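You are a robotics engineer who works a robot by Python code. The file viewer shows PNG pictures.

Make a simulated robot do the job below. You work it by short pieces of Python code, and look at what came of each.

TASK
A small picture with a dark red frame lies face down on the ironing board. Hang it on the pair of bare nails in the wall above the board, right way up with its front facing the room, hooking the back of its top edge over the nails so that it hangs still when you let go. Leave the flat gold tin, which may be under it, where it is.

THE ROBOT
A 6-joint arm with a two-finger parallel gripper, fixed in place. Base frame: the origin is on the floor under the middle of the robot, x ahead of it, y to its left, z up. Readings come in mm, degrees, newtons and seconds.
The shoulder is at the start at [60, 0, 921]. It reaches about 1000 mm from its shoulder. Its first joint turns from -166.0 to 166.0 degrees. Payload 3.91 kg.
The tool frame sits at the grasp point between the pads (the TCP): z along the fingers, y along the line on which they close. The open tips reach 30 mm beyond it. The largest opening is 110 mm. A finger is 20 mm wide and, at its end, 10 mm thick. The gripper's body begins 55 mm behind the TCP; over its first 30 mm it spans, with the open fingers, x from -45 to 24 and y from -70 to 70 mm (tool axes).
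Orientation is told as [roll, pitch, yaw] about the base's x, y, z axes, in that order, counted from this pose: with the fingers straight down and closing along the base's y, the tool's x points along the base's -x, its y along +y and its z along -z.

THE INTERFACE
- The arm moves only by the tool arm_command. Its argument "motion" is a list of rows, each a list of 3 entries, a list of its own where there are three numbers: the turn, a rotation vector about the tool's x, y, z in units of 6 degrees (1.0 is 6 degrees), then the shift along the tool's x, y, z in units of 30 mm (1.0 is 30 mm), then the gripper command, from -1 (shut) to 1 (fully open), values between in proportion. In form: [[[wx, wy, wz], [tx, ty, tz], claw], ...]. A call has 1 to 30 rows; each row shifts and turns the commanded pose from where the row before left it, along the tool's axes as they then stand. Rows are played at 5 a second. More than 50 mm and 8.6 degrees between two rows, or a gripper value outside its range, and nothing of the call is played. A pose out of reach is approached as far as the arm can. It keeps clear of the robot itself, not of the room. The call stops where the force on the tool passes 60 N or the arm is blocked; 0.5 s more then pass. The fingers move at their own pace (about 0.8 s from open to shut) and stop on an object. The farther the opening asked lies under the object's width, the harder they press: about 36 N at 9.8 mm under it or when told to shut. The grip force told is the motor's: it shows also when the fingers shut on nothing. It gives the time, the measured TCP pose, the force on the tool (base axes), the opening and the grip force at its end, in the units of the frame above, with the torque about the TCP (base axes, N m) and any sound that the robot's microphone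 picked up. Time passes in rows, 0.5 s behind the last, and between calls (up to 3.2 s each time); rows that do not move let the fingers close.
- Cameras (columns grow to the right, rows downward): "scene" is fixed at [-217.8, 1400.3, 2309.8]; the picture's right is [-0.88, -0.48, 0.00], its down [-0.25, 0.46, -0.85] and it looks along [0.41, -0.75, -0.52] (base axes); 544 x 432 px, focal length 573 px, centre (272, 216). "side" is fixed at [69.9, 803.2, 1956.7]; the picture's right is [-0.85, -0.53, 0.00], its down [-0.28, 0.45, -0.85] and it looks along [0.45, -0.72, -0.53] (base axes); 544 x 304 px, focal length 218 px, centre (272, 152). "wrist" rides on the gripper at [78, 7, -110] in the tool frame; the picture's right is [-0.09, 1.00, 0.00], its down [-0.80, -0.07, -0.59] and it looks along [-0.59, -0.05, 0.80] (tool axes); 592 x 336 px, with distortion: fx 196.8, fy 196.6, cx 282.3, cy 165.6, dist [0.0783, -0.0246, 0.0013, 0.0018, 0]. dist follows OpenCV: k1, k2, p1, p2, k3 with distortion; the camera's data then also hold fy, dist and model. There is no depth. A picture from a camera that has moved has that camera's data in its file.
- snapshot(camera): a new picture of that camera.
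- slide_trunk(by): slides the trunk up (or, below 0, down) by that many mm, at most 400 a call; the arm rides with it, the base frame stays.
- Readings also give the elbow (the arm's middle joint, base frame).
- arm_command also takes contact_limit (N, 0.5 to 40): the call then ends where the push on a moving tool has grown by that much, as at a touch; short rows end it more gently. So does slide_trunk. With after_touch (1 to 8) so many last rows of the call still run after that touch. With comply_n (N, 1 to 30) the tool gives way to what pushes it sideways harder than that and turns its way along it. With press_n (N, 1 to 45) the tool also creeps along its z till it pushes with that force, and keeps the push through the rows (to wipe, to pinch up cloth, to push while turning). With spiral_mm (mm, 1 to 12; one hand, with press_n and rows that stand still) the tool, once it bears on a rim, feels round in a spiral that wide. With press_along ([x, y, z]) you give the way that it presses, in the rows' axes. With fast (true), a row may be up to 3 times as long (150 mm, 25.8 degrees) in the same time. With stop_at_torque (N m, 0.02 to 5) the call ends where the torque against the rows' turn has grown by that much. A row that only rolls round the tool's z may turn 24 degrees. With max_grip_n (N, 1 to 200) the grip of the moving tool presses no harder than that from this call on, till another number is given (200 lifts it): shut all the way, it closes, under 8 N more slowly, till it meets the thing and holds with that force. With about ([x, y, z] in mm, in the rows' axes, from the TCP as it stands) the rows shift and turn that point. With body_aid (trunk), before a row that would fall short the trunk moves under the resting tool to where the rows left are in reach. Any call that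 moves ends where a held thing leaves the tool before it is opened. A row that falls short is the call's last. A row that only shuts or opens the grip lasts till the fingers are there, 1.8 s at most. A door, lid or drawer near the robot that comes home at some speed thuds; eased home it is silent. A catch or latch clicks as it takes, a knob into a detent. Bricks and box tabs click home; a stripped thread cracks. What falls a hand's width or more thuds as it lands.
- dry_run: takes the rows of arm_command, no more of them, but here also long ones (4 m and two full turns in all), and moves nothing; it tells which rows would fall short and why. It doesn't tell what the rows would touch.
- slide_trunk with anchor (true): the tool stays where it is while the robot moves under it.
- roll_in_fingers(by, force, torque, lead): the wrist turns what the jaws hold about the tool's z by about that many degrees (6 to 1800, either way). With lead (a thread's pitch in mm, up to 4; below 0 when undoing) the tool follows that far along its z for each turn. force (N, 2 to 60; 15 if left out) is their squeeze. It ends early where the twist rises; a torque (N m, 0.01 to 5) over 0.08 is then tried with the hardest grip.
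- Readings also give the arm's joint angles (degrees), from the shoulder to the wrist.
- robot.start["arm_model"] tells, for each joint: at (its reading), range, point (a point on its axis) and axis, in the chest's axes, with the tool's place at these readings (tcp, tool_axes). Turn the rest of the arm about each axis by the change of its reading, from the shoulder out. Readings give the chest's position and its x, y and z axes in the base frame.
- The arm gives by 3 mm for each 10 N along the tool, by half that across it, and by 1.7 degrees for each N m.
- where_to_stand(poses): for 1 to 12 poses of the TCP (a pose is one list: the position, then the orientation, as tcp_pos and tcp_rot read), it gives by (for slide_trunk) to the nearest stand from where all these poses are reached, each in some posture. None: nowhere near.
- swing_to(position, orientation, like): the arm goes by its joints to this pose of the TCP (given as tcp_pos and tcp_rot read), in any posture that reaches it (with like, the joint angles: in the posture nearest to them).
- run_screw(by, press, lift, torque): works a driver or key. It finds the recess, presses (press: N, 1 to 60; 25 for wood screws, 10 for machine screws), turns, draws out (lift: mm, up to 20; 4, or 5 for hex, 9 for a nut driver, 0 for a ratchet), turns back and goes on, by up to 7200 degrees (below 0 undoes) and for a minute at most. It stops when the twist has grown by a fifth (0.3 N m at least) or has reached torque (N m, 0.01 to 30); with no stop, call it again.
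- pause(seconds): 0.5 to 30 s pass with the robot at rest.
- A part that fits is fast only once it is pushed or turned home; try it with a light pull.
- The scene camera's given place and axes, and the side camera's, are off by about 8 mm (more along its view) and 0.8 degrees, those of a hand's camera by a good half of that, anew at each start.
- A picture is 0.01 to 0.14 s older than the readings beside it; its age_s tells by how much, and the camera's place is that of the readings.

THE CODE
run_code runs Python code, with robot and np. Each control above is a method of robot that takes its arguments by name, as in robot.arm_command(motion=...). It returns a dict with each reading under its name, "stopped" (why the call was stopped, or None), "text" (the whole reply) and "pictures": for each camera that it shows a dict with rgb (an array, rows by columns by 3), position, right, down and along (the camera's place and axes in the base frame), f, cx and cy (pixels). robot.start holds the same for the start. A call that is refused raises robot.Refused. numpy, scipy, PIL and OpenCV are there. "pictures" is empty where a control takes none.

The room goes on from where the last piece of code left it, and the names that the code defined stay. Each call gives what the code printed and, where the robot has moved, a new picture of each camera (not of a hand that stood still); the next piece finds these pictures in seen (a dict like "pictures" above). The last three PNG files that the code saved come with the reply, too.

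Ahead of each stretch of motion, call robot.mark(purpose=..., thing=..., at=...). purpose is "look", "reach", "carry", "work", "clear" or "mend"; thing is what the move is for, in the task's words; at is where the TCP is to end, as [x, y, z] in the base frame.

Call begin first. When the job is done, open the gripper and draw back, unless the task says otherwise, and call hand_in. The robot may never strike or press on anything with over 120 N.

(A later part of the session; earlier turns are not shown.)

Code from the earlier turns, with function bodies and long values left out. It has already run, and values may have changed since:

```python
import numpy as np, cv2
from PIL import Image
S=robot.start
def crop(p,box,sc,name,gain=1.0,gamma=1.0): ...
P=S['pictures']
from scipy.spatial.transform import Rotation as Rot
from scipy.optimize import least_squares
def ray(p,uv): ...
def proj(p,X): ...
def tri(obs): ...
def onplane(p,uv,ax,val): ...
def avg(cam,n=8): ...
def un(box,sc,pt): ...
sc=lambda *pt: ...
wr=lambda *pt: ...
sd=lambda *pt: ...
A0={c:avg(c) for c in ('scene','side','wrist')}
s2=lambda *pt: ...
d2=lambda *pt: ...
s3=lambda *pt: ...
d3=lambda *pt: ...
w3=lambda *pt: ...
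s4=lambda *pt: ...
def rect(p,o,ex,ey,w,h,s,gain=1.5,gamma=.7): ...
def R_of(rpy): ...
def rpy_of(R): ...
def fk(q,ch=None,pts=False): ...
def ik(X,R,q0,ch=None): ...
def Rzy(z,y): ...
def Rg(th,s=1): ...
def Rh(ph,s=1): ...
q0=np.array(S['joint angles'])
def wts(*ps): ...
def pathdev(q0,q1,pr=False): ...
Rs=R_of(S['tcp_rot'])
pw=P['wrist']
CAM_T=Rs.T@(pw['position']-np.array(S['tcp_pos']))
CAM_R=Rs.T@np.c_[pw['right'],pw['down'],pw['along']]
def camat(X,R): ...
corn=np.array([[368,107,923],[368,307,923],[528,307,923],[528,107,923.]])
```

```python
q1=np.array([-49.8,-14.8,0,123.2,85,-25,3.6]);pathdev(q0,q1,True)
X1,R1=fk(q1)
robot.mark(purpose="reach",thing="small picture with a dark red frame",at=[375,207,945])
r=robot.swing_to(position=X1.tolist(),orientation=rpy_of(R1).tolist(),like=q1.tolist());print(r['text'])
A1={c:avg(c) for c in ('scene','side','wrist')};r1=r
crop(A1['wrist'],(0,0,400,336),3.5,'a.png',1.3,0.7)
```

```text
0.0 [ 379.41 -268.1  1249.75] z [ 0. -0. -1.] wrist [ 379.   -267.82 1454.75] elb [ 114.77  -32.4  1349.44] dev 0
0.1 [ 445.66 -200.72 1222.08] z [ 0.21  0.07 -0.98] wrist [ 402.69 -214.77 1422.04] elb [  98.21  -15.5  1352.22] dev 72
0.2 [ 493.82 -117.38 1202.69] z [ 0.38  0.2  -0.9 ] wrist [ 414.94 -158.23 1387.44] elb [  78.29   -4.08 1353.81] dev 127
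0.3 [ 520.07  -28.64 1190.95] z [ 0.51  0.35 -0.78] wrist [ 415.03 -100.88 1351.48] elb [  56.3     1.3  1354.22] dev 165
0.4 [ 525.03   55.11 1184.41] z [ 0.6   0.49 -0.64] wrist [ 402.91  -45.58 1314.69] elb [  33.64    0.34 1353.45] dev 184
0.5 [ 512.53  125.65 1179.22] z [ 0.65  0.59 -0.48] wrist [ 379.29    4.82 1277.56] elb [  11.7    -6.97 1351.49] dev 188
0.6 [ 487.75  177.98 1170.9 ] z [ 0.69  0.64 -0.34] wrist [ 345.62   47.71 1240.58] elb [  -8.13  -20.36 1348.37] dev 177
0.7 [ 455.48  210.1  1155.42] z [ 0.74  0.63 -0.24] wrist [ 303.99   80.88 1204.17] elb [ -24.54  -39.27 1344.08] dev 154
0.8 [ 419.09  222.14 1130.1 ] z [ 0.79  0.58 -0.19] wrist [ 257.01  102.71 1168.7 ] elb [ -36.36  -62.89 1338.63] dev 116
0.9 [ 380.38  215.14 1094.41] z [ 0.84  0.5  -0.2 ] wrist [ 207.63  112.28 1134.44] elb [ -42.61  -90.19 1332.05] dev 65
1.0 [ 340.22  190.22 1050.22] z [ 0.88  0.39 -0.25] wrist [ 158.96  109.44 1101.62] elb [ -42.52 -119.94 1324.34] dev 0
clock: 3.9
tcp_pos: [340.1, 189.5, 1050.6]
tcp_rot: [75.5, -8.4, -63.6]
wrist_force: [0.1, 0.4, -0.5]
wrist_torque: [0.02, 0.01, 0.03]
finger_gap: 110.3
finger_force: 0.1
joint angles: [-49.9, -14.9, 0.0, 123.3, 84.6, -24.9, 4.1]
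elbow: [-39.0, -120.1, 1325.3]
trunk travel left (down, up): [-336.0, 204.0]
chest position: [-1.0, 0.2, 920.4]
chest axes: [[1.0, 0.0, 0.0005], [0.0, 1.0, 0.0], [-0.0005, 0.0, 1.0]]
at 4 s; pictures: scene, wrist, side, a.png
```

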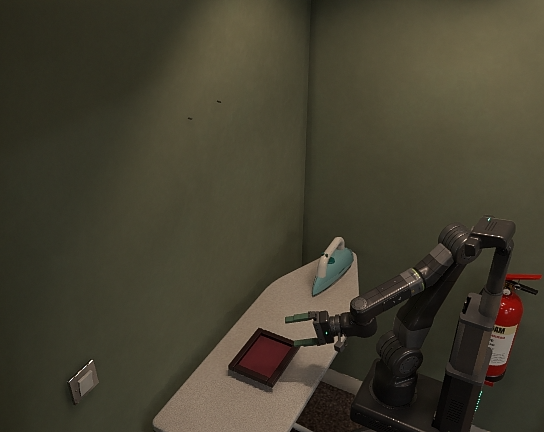

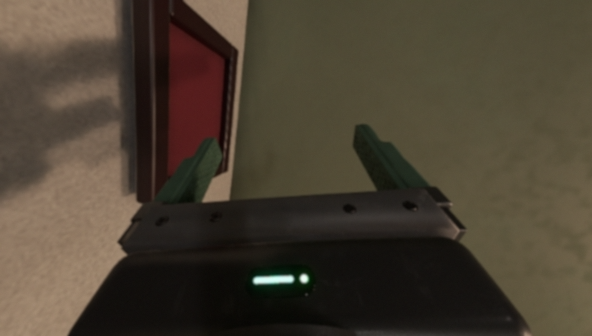

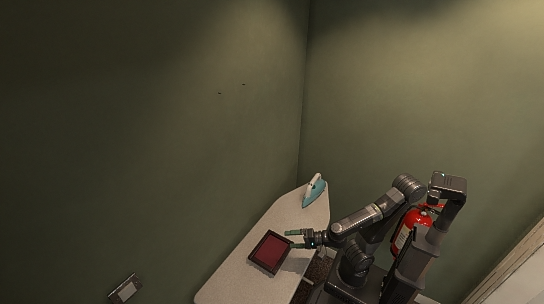

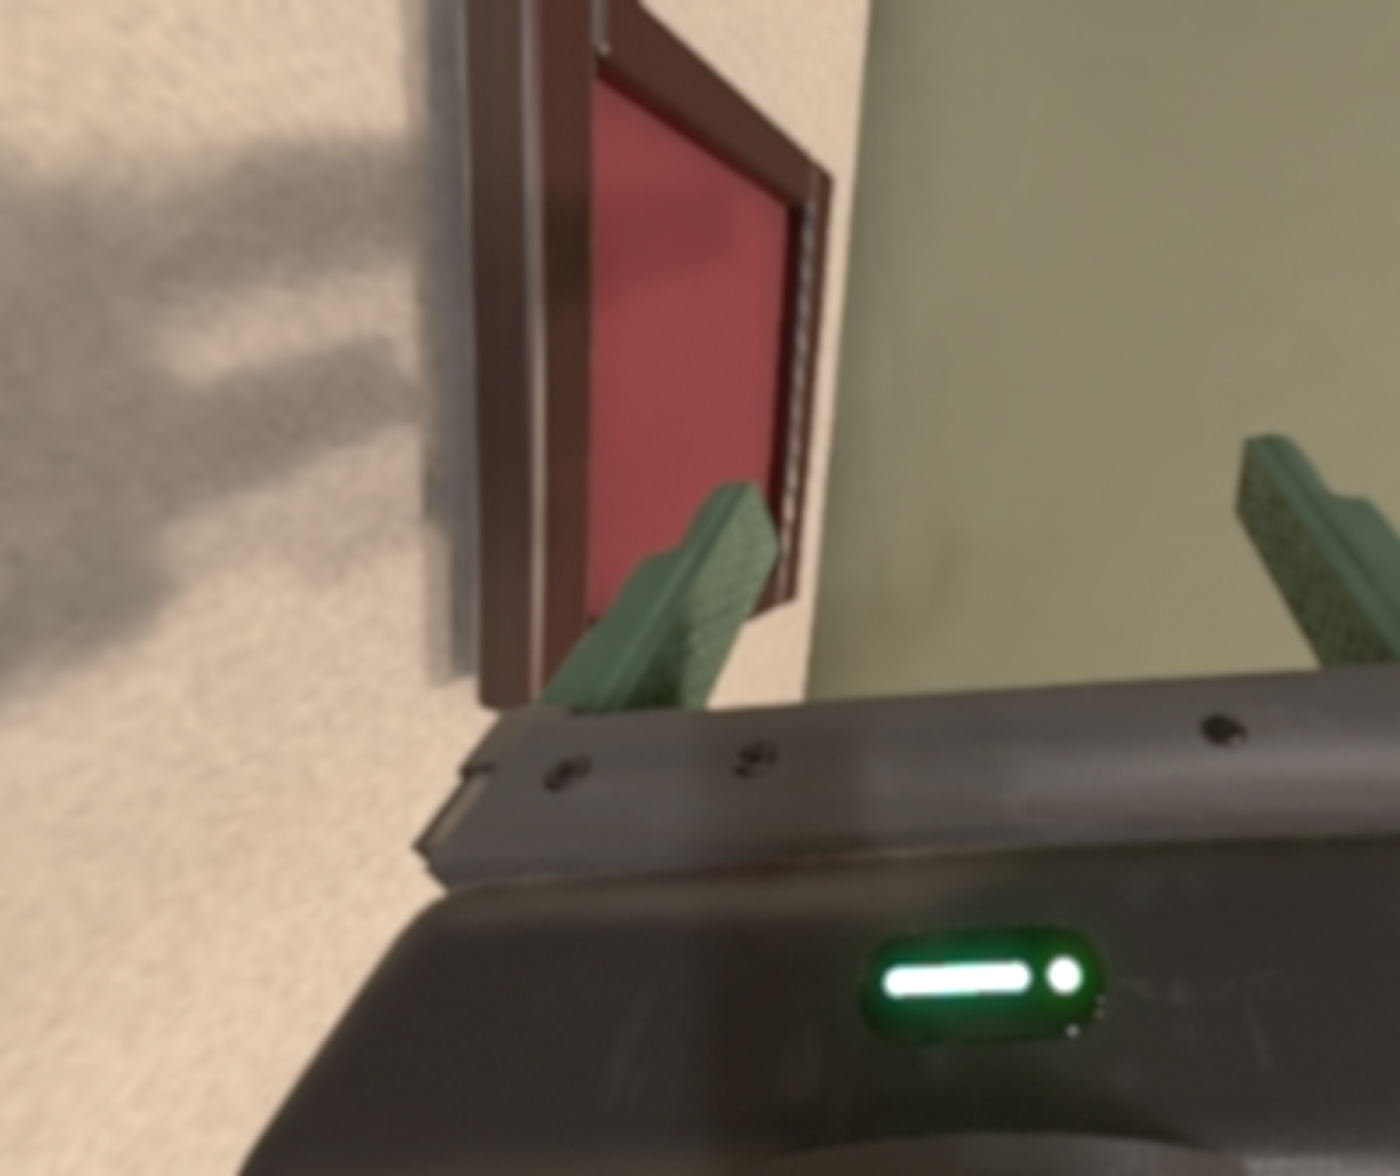

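```python
def overlay(p,box,sc,name,lines=(),pts=(),gain=1.5,gamma=.7):
    x0,y0,x1,y1=box
    c=cv2.resize(p['rgb'][y0:y1,x0:x1].astype(np.float32),None,fx=sc,fy=sc,interpolation=cv2.INTER_CUBIC)
    c=np.ascontiguousarray((np.clip(c*gain/255,0,1)**gamma*255).astype(np.uint8))
    T=lambda uv:((uv-[x0,y0]+.5)*sc-.5)
    for a,b in lines:
        uv=T(proj(p,np.linspace(a,b,20)));cv2.polylines(c,[np.round(uv*16).astype(np.int32)],False,(0,255,255),1,cv2.LINE_AA,4)
    for X in pts:
        u=T(proj(p,X))[0];cv2.circle(c,(int(round(u[0])),int(round(u[1]))),3,(255,255,0),-1)
    if name: Image.fromarray(c).save(name)
    return c
def boxlines(lo,hi,X=np.zeros(3),R=np.eye(3)):
    import itertools
    V=[np.array(v,float) for v in itertools.product(*zip(lo,hi))]
    return [(X+R@a,X+R@b) for i,a in enumerate(V) for b in V[i+1:] if (a!=b).sum()==1]
def pose(r): return np.array(r['tcp_pos']),R_of(r['tcp_rot'])
X,R=pose(r1)
L=boxlines((-10,55,-55),(10,65,30),X,R)+boxlines((-10,-65,-55),(10,-55,30),X,R)+boxlines((23,-70,-85),(24,70,-55),X,R)
overlay(A1['wrist'],(90,100,500,280),4,'a.png',L)
crop(A1['wrist'],(110,0,270,215),6,'b.png',1.8,0.65)
Image.fromarray(np.hstack([overlay(A1['scene'],(270,295,350,365),11,None,L[:24]),overlay(A1['side'],(278,222,318,257),22,None,L[:24])])).save('c.png')
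```

```text
at 4 s; pictures: a.png, b.png, c.png
```

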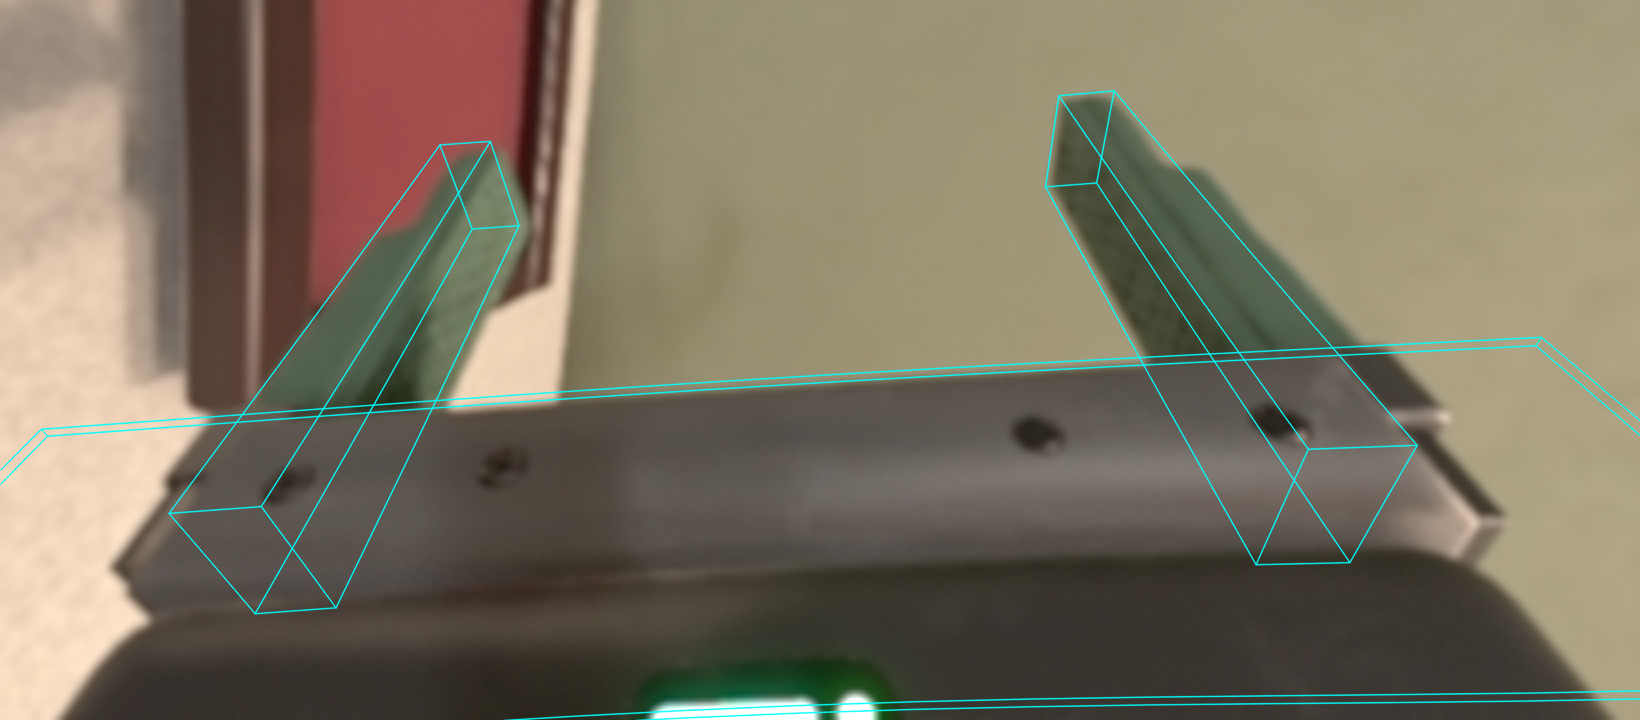

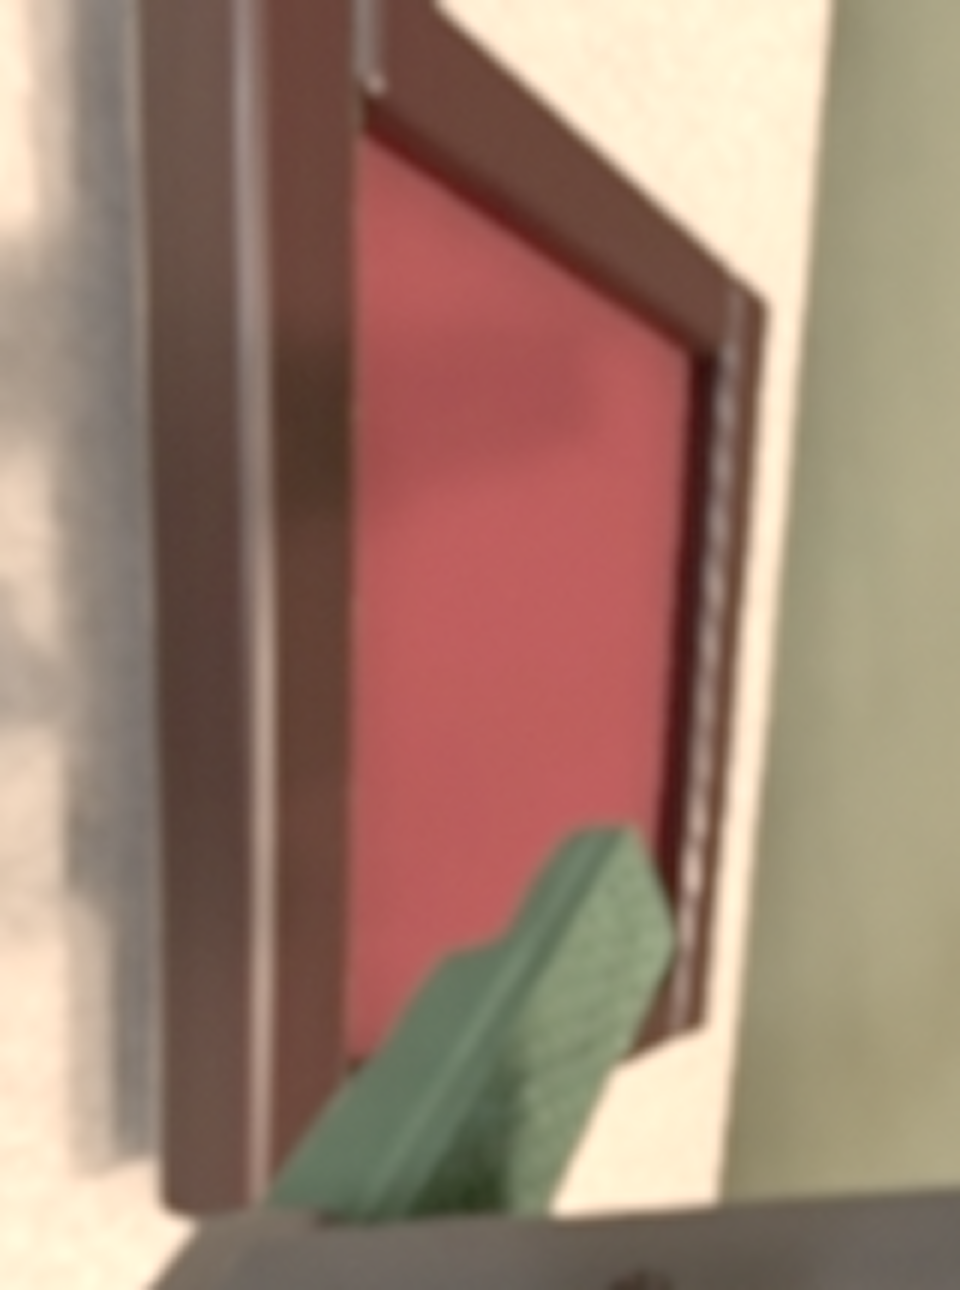

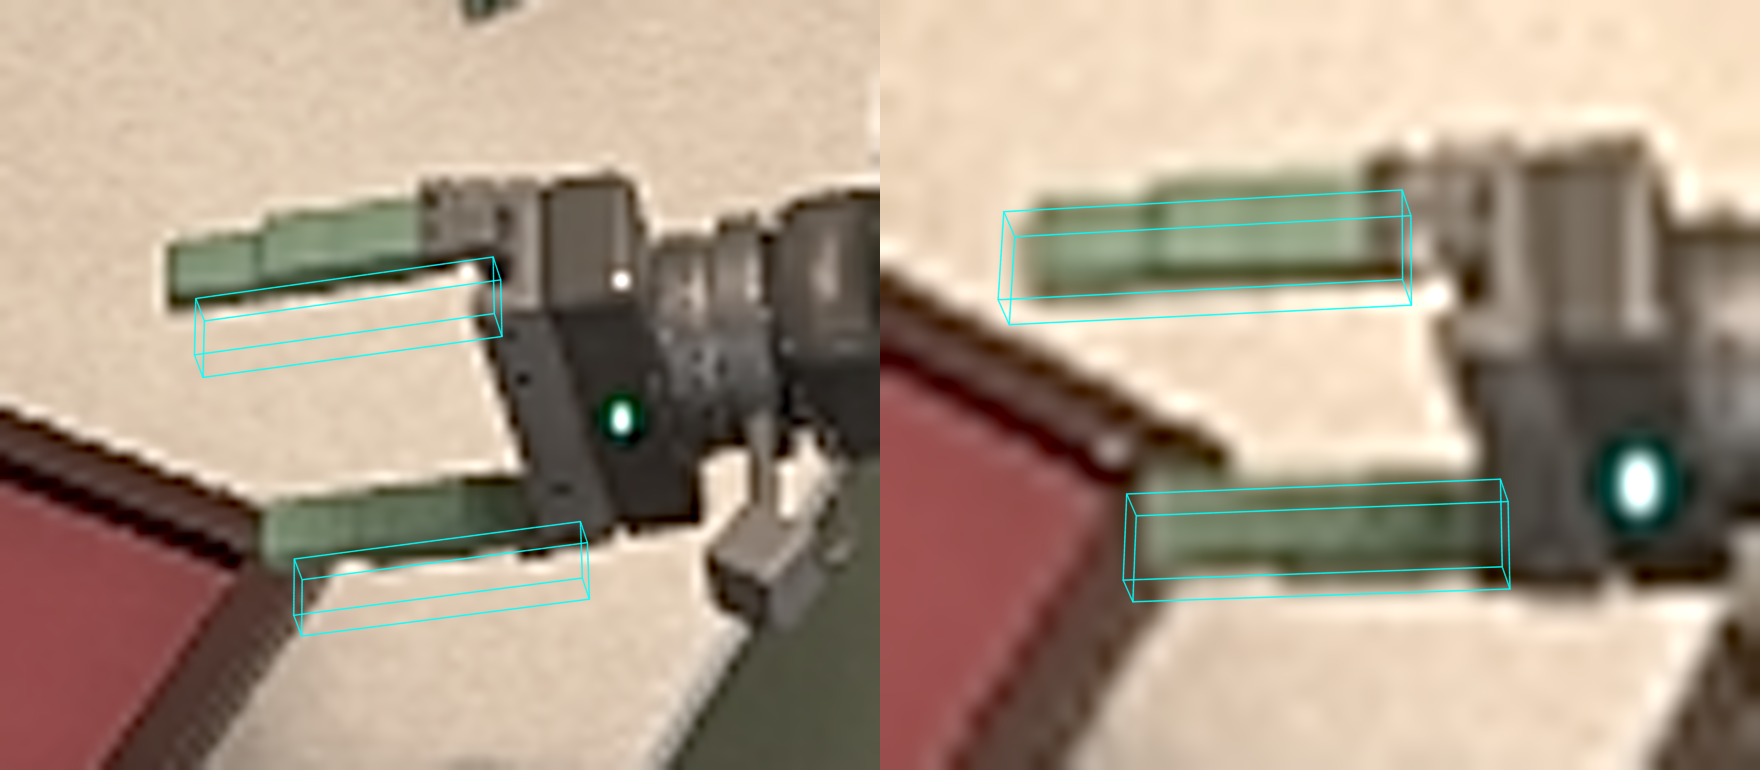

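```python
PAR={};PRI={}
def par(n,v,s=None):
    PAR[n]=float(v)
    if s: PRI[n]=(float(v),s)
for c,(sp,sa) in dict(scene=(6,.55),side=(6,.55),wrist=(3,.35)).items():
    for i in range(3): par(f'{c}t{i}',0,sp*(1.6 if i==2 else 1));par(f'{c}r{i}',0,sa)
def cor(p,c,g=None):
    g=PAR if g is None else g
    M=np.c_[p['right'],p['down'],p['along']];q=dict(p)
    q['position']=p['position']+M@[g[f'{c}t{i}'] for i in range(3)]
    q['right'],q['down'],q['along']=(M@Rot.from_rotvec(np.radians([g[f'{c}r{i}'] for i in range(3)])).as_matrix()).T
    return q
for n,v,s in [('px',450,None),('py',207,None),('pz',923,None),('pyaw',0,3),('H',160,None),('W',200,None),('T',16,None),('B',18,None),('D',8,None),('bz',885,None),('bx0',255,None),('bx1',632,None),('ryaw',0,1),('wx',690,60),('cy',-700,300),('ix',450,None),('iy',-163,None),('iz',900,None)]: par(n,v,s)
def pic(g,sx,sy,inner=0,dz=0):
    a=np.radians(g['pyaw']);u=sx*(g['H']/2-inner*g['B']);v=sy*(g['W']/2-inner*g['B'])
    return np.array([g['px']+u*np.cos(a)-v*np.sin(a),g['py']+u*np.sin(a)+v*np.cos(a),g['pz']-(g[dz] if dz else 0)])
def room(g,x,y,z):
    a=np.radians(g['ryaw']);return np.array([x-(y-200)*np.sin(a),y,z])
OBS=[]
def opt(p,c,fn,uv,s=.5): OBS.append((p,c,'p',fn,np.array(uv,float),s))
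def oln(p,c,fn,uvs,s=.5):
    for uv in uvs: OBS.append((p,c,'l',fn,np.array(uv,float),s))
_nc={}
def ncoord(p,uv):
    k=(id(p),tuple(uv))
    if k not in _nc:
        o,d=ray(p,uv);M=np.c_[p['right'],p['down'],p['along']];n=np.linalg.solve(M,d);_nc[k]=n/n[2]
    return _nc[k]
def resid(g,split=False):
    out=[];cc={}
    for p,c,k,fn,uv,s in OBS:
        if id(p) not in cc: cc[id(p)]=cor(p,c,g)
        q=cc[id(p)];M=np.c_[q['right'],q['down'],q['along']];n=ncoord(p,uv)
        if k=='p':
            a=M.T@(fn(g)-q['position']);out.append((a[:2]/a[2]-n[:2])*p['f']/s)
        else:
            a,b=fn(g);l=np.cross(M.T@(a-q['position']),M.T@(b-q['position']));out.append([l@n/np.hypot(l[0],l[1])*p['f']/s])
    if split: return out
    return np.r_[np.concatenate(out),[(g[n]-v)/s for n,(v,s) in PRI.items()]]
def solve(pr=True):
    ks=list(PAR);s=least_squares(lambda v:resid(dict(zip(ks,v))),[PAR[k] for k in ks],loss='soft_l1',f_scale=2)
    PAR.update(zip(ks,s.x));sd_=np.sqrt(np.diag(np.linalg.pinv(s.jac.T@s.jac)))
    if pr:
        print('; '.join(f'{k} {PAR[k]:.2f}±{e:.2f}' for k,e in zip(ks,sd_)));print('rms',np.sqrt(np.mean(s.fun**2)))
        for i,(o,e) in enumerate(zip(OBS,resid(PAR,True))):
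            if np.abs(e).max()>2: print(i,o[1],o[2],o[4],np.array(e))
def tool(r,v):
    X,R=pose(r);Y=X+R@np.array(v,float);return lambda g:Y
E=lambda a,b:(lambda g:(pic(g,*a),pic(g,*b)))
W0,W1=A0['wrist'],A1['wrist'];SC,SD=A0['scene'],A0['side']
f1=lambda *pt:un((90,100),4,pt);b1=lambda *pt:un((110,0),6,pt)
opt(W1,'wrist',tool(r1,(0,-55.1,30)),f1(515.5,188),.5);opt(W1,'wrist',tool(r1,(0,55.1,30)),f1(1056.5,141),.5)
opt(SC,'scene',tool(r1,(0,60,30)),un((270,295),11,(170,277)));opt(SC,'scene',tool(r1,(0,-60,30)),un((270,295),11,(265,537)))
opt(SD,'side',tool(r1,(0,60,30)),un((278,222),22,(152,250)));opt(SD,'side',tool(r1,(0,-60,30)),un((278,222),22,(270,528)))
opt(SC,'scene',tool(S,(0,65,30)),s3(839,91),.7);opt(SD,'side',tool(S,(0,65,30)),d3(706,333),.7)
for p,c,uv in [(SC,'scene',s3(733,384)),(SD,'side',d3(613,540)),(W0,'wrist',w3(517,281))]: opt(p,c,lambda g:np.array([g['ix'],g['iy'],g['iz']]),uv,1.2)
# wrist view 1
oln(W1,'wrist',E((-1,-1,0,'T'),(-1,1,0,'T')),[b1(139,100),b1(155,600),b1(162,1150)])
oln(W1,'wrist',E((-1,-1),(-1,1)),[b1(246,100),b1(260,600),b1(262,1150)],.8)
oln(W1,'wrist',E((-1,-1,1),(-1,1,1)),[b1(356,200),b1(354,600),b1(346,1020)],.8)
oln(W1,'wrist',E((1,-1,1,'D'),(1,1,1,'D')),[b1(688,400),b1(660,800)])
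oln(W1,'wrist',E((1,-1,1),(1,1,1)),[b1(725,400),b1(696,800)],.8)
oln(W1,'wrist',E((1,-1),(1,1)),[b1(765,340),b1(738,700),b1(706,1000)])
oln(W1,'wrist',E((-1,1),(1,1)),[b1(455,20),b1(600,155),b1(730,274)])
oln(W1,'wrist',E((-1,1,1,'D'),(1,1,1,'D')),[b1(380,143),b1(670,347)],.8)
oln(W1,'wrist',E((-1,-1),(1,-1)),[b1(640,1057),b1(690,1034)])
opt(W1,'wrist',lambda g:pic(g,-1,-1,0,'T'),b1(161,1208),.8)
# wrist view 0
oln(W0,'wrist',E((1,-1),(1,1)),[wr(200,643),wr(700,603)])
oln(W0,'wrist',E((-1,-1,0,'T'),(-1,1,0,'T')),[wr(400,136),wr(650,110),wr(900,97)],.8)
oln(W0,'wrist',E((-1,1),(1,1)),[wr(820,482),wr(940,290)])
oln(W0,'wrist',E((-1,1,1,'D'),(1,1,1,'D')),[wr(720,500),wr(885,215)])
oln(W0,'wrist',E((-1,1,1),(1,1,1)),[wr(755,500),wr(922,215)],.8)
oln(W0,'wrist',E((-1,-1,1),(1,-1,1)),[wr(258,550),wr(400,245)])
oln(W0,'wrist',E((-1,-1,1),(-1,1,1)),[wr(450,208),wr(850,172)])
oln(W0,'wrist',E((1,-1,1,'D'),(1,1,1,'D')),[wr(290,578),wr(660,542)])
opt(W0,'wrist',lambda g:pic(g,-1,-1,0,'T'),wr(338,143),.8)
# scene, side
for p,c,pts in [(SC,'scene',[s4(466,92),s4(965,285),s4(98,552),s4(628,812),s4(108,588)]),(SD,'side',[sd(443,120),sd(770,290),sd(165,478),sd(513,724),sd(180,508)])]:
    for a,uv in zip([(1,-1),(-1,-1),(1,1),(-1,1,0,'T'),(1,1,0,'T')],pts): opt(p,c,(lambda a:lambda g:pic(g,*a))(a),uv,.6)
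BE=lambda k:(lambda g:(room(g,g[k],-100,g['bz']),room(g,g[k],500,g['bz'])))
oln(SC,'scene',BE('bx0'),[s3(636,925),s3(760,715)],1);oln(SC,'scene',BE('bx1'),[s3(100,868),s3(330,605),s3(545,352)],.7)
oln(SD,'side',BE('bx0'),[d3(540,1015),d3(650,812)],1);oln(SD,'side',BE('bx1'),[d3(85,965),d3(290,725),d3(485,497)],.7)
oln(W0,'wrist',BE('bx1'),[w3(800,450),w3(1280,411)]);oln(W1,'wrist',BE('bx1'),[b1(831,20),b1(780,600),b1(722,1170)])
CL=lambda g:(room(g,g['wx'],g['cy'],900),room(g,g['wx'],g['cy'],1800))
oln(SC,'scene',CL,[s3(696,10),s3(688,250)],.7);oln(SD,'side',CL,[d3(612,20),d3(583,420)],.7)
solve()
def piclines(g):
    cs=[(-1,-1),(-1,1),(1,1),(1,-1)];L=[]
    for i in range(4):
        for e in [(0,0),(1,0),(0,'T'),(1,'D')]: L.append((pic(g,*cs[i],*e),pic(g,*cs[i-1],*e)))
    return L+[BE('bx0')(g),BE('bx1')(g)]
overlay(cor(W1,'wrist'),(0,0,300,336),4,'a.png',piclines(PAR)[:16]+[BE('bx1')(PAR)])
overlay(cor(W0,'wrist'),(400,0,592,160),6,'b.png',piclines(PAR))
print(tri([(cor(SC,'scene'),s2(703,219)),(cor(SD,'side'),d2(658,224))]))
print(tri([(cor(SC,'scene'),s2(240,491)),(cor(SD,'side'),d2(226,383))]))
```

```text
scenet0 1.94±5.14; scener0 -0.42±0.16; scenet1 2.25±5.51; scener1 0.24±0.15; scenet2 -2.47±6.44; scener2 0.27±0.20; sidet0 0.04±4.67; sider0 -0.19±0.24; sidet1 0.51±5.00; sider1 -0.27±0.21; sidet2 1.26±5.89; sider2 0.06±0.23; wristt0 -1.21±0.40; wristr0 -0.07±0.17; wristt1 0.08±0.60; wristr1 -0.20±0.09; wristt2 -2.74±0.75; wristr2 0.49±0.11; px 451.44±1.08; py 212.42±0.70; pz 916.09±0.89; pyaw 0.08±0.17; H 160.86±0.83; W 199.21±0.92; T 17.80±0.53; B 18.86±0.49; D 10.74±0.68; bz 879.56±1.56; bx0 259.63±2.23; bx1 637.58±2.12; ryaw 0.01±0.24; wx 696.99±54.40; cy -588.88±119.00; ix 450.69±2.83; iy -162.58±2.56; iz 889.61±5.23
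rms 0.5012226331557452
(array([ 666.41,   86.22, 1712.91]), [array([ 0.04, -0.05]), array([-0.04,  0.07])])
(array([ 669.98,  224.87, 1710.54]), [array([ 0.09, -0.2 ]), array([-0.08,  0.18])])
at 4 s; pictures: a.png, b.png
```

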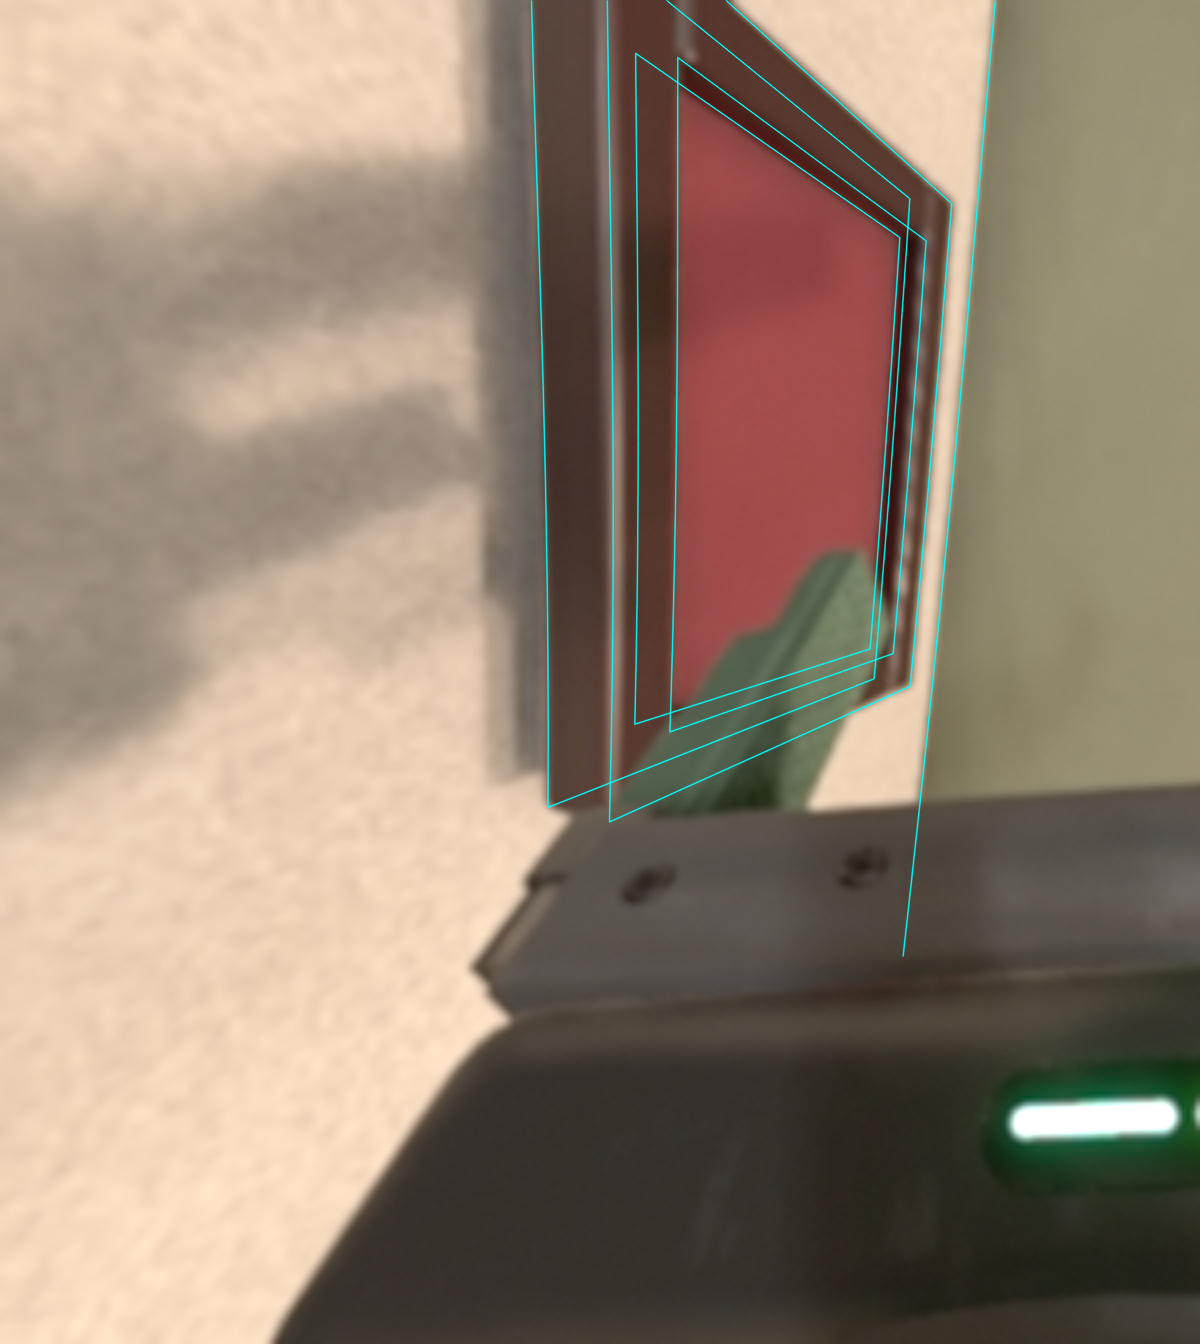

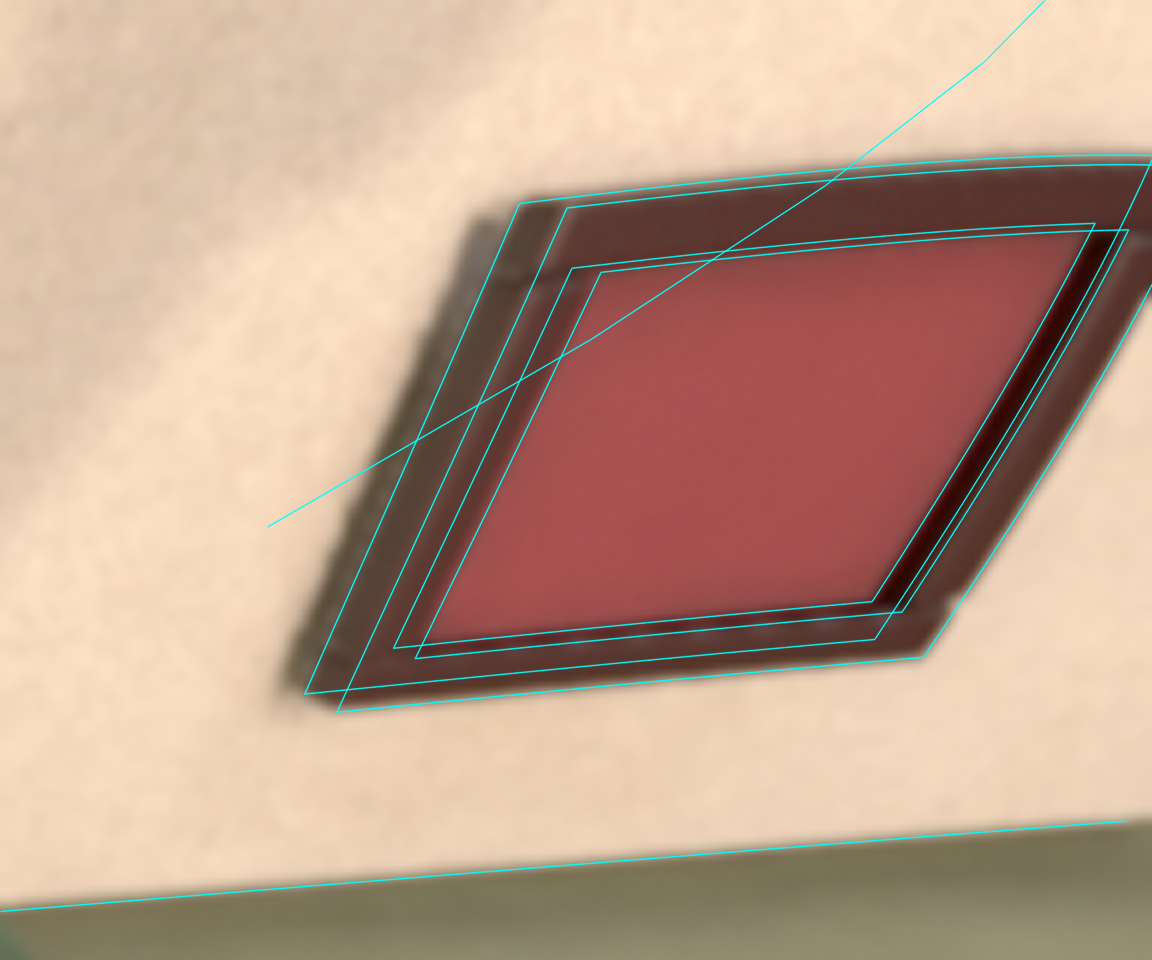

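```python
from scipy.spatial.transform import Slerp, RotationSpline
from scipy.interpolate import CubicSpline, PchipInterpolator
claw=lambda gap:float(np.clip(gap/55.-1,-1,1))
def rows_from(X,R,poses,gaps):
    rows=[]
    if np.isscalar(gaps): gaps=[gaps]*len(poses)
    for (Y,Q),g in zip(poses,gaps):
        rows.append([(np.degrees(Rot.from_matrix(R.T@Q).as_rotvec())/6).tolist(),(R.T@(np.array(Y)-X)/30).tolist(),claw(g)]);X,R=np.array(Y,float),Q
    return rows
def ease(n,a=.25):
    t=(np.arange(n)+.5)/n;v=np.minimum(1,np.minimum(t,1-t)/a);v=np.sin(v*np.pi/2);return np.cumsum(v)/v.sum()
def path(keys,n,a=.25):
    Xs=np.array([k[0] for k in keys],float);Rr=Rot.from_matrix([k[1] for k in keys])
    d=np.maximum(np.linalg.norm(np.diff(Xs,axis=0),axis=1)/50,np.degrees((Rr[:-1].inv()*Rr[1:]).magnitude())/8.6)
    u=np.r_[0,np.cumsum(d)]/d.sum();t=np.clip(ease(n,a),0,u[-1])
    return list(zip(PchipInterpolator(u,Xs)(t),RotationSpline(u,Rr)(t).as_matrix()))
def tcp_for_tip(x,zlow,th,g,y=212.4):
    R=Rg(th);return np.array([x,y,zlow])-R@np.array([0,-(g/2+10),30]),R
X,R=pose(r1)
for th in (10,12,14,16):
    k1=tcp_for_tip(355,892,th,80);k2=tcp_for_tip(391,884,th,80)
    ps=path([(X,R),k1],12)+path([k1,k2],4)
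    d=robot.dry_run(motion=rows_from(X,R,ps,80));print(th,k1[0],k2[0],d['text'])
print(d)
```

```text
10 [334.14 212.4  946.45] [370.14 212.4  938.45] every row is in reach
12 [336.05 212.4  947.14] [372.05 212.4  939.14] every row is in reach
14 [337.99 212.4  947.77] [373.99 212.4  939.77] every row is in reach
16 [339.94 212.4  948.33] [375.94 212.4  940.33] every row is in reach
{'stopped': None, 'text': 'every row is in reach', 'every row is in reach': '', 'pictures': {}}
at 4 s; pictures: scene, wrist, side
```

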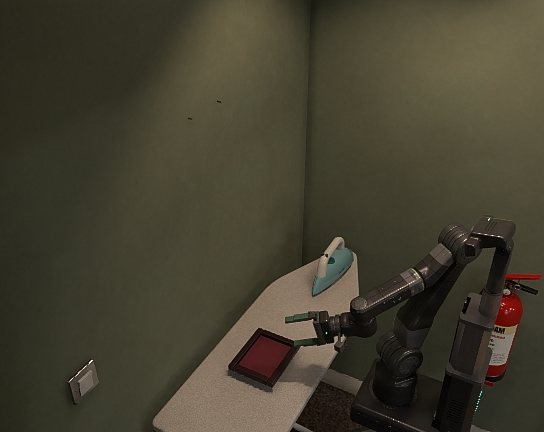

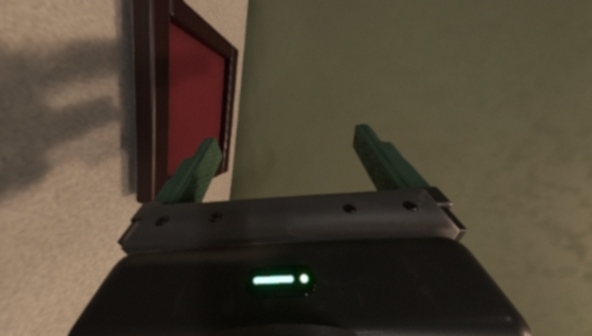

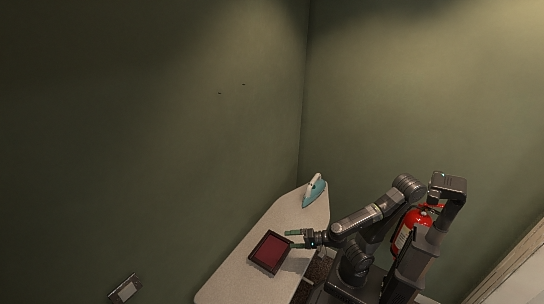

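```python
X,R=pose(r1)
k1=tcp_for_tip(356,891,12,80)
robot.mark(purpose="reach",thing="small picture with a dark red frame",at=[374,212,939])
r=robot.arm_command(motion=rows_from(X,R,path([(X,R),k1],10,.4),80));print(r['text'])
A2={c:avg(c) for c in ('scene','side','wrist')};r2=r
X,R=pose(r2);g=r['finger_gap']/2
def fing(r):
    X,R=pose(r);g=r['finger_gap']/2
    return boxlines((-10,g,-42),(10,g+10,30),X,R)+boxlines((-10,-g-10,-42),(10,-g,30),X,R)
overlay(cor(A2['wrist'],'wrist'),(150,0,400,220),6,'a.png',piclines(PAR)[:16]+[BE('bx1')(PAR)]+fing(r))
crop(A2['wrist'],(150,0,400,220),6,'b.png',1.5,.7)
overlay(cor(A2['scene'],'scene'),(250,320,370,410),11,'c.png',fing(r))
```

```text
clock: 6.9
tcp_pos: [338.3, 212.2, 946.0]
tcp_rot: [77.9, -0.1, -90.2]
wrist_force: [-0.4, -0.3, -0.7]
wrist_torque: [-0.02, 0.02, 0.01]
finger_gap: 79.9
finger_force: 0.1
joint angles: [-71.8, 19.2, 0.0, 122.7, 83.4, -69.5, 51.1]
elbow: [91.0, 89.5, 1345.4]
joints allow a turn about the tool's z of: [120.0, -220.0]
trunk travel left (down, up): [-336.0, 204.0]
chest position: [-1.1, 0.7, 921.4]
chest axes: [[1.0, 0.0, 0.0001], [0.0, 1.0, -0.0007], [-0.0001, 0.0007, 1.0]]
at 7 s; pictures: scene, wrist, side, a.png, b.png, c.png
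```

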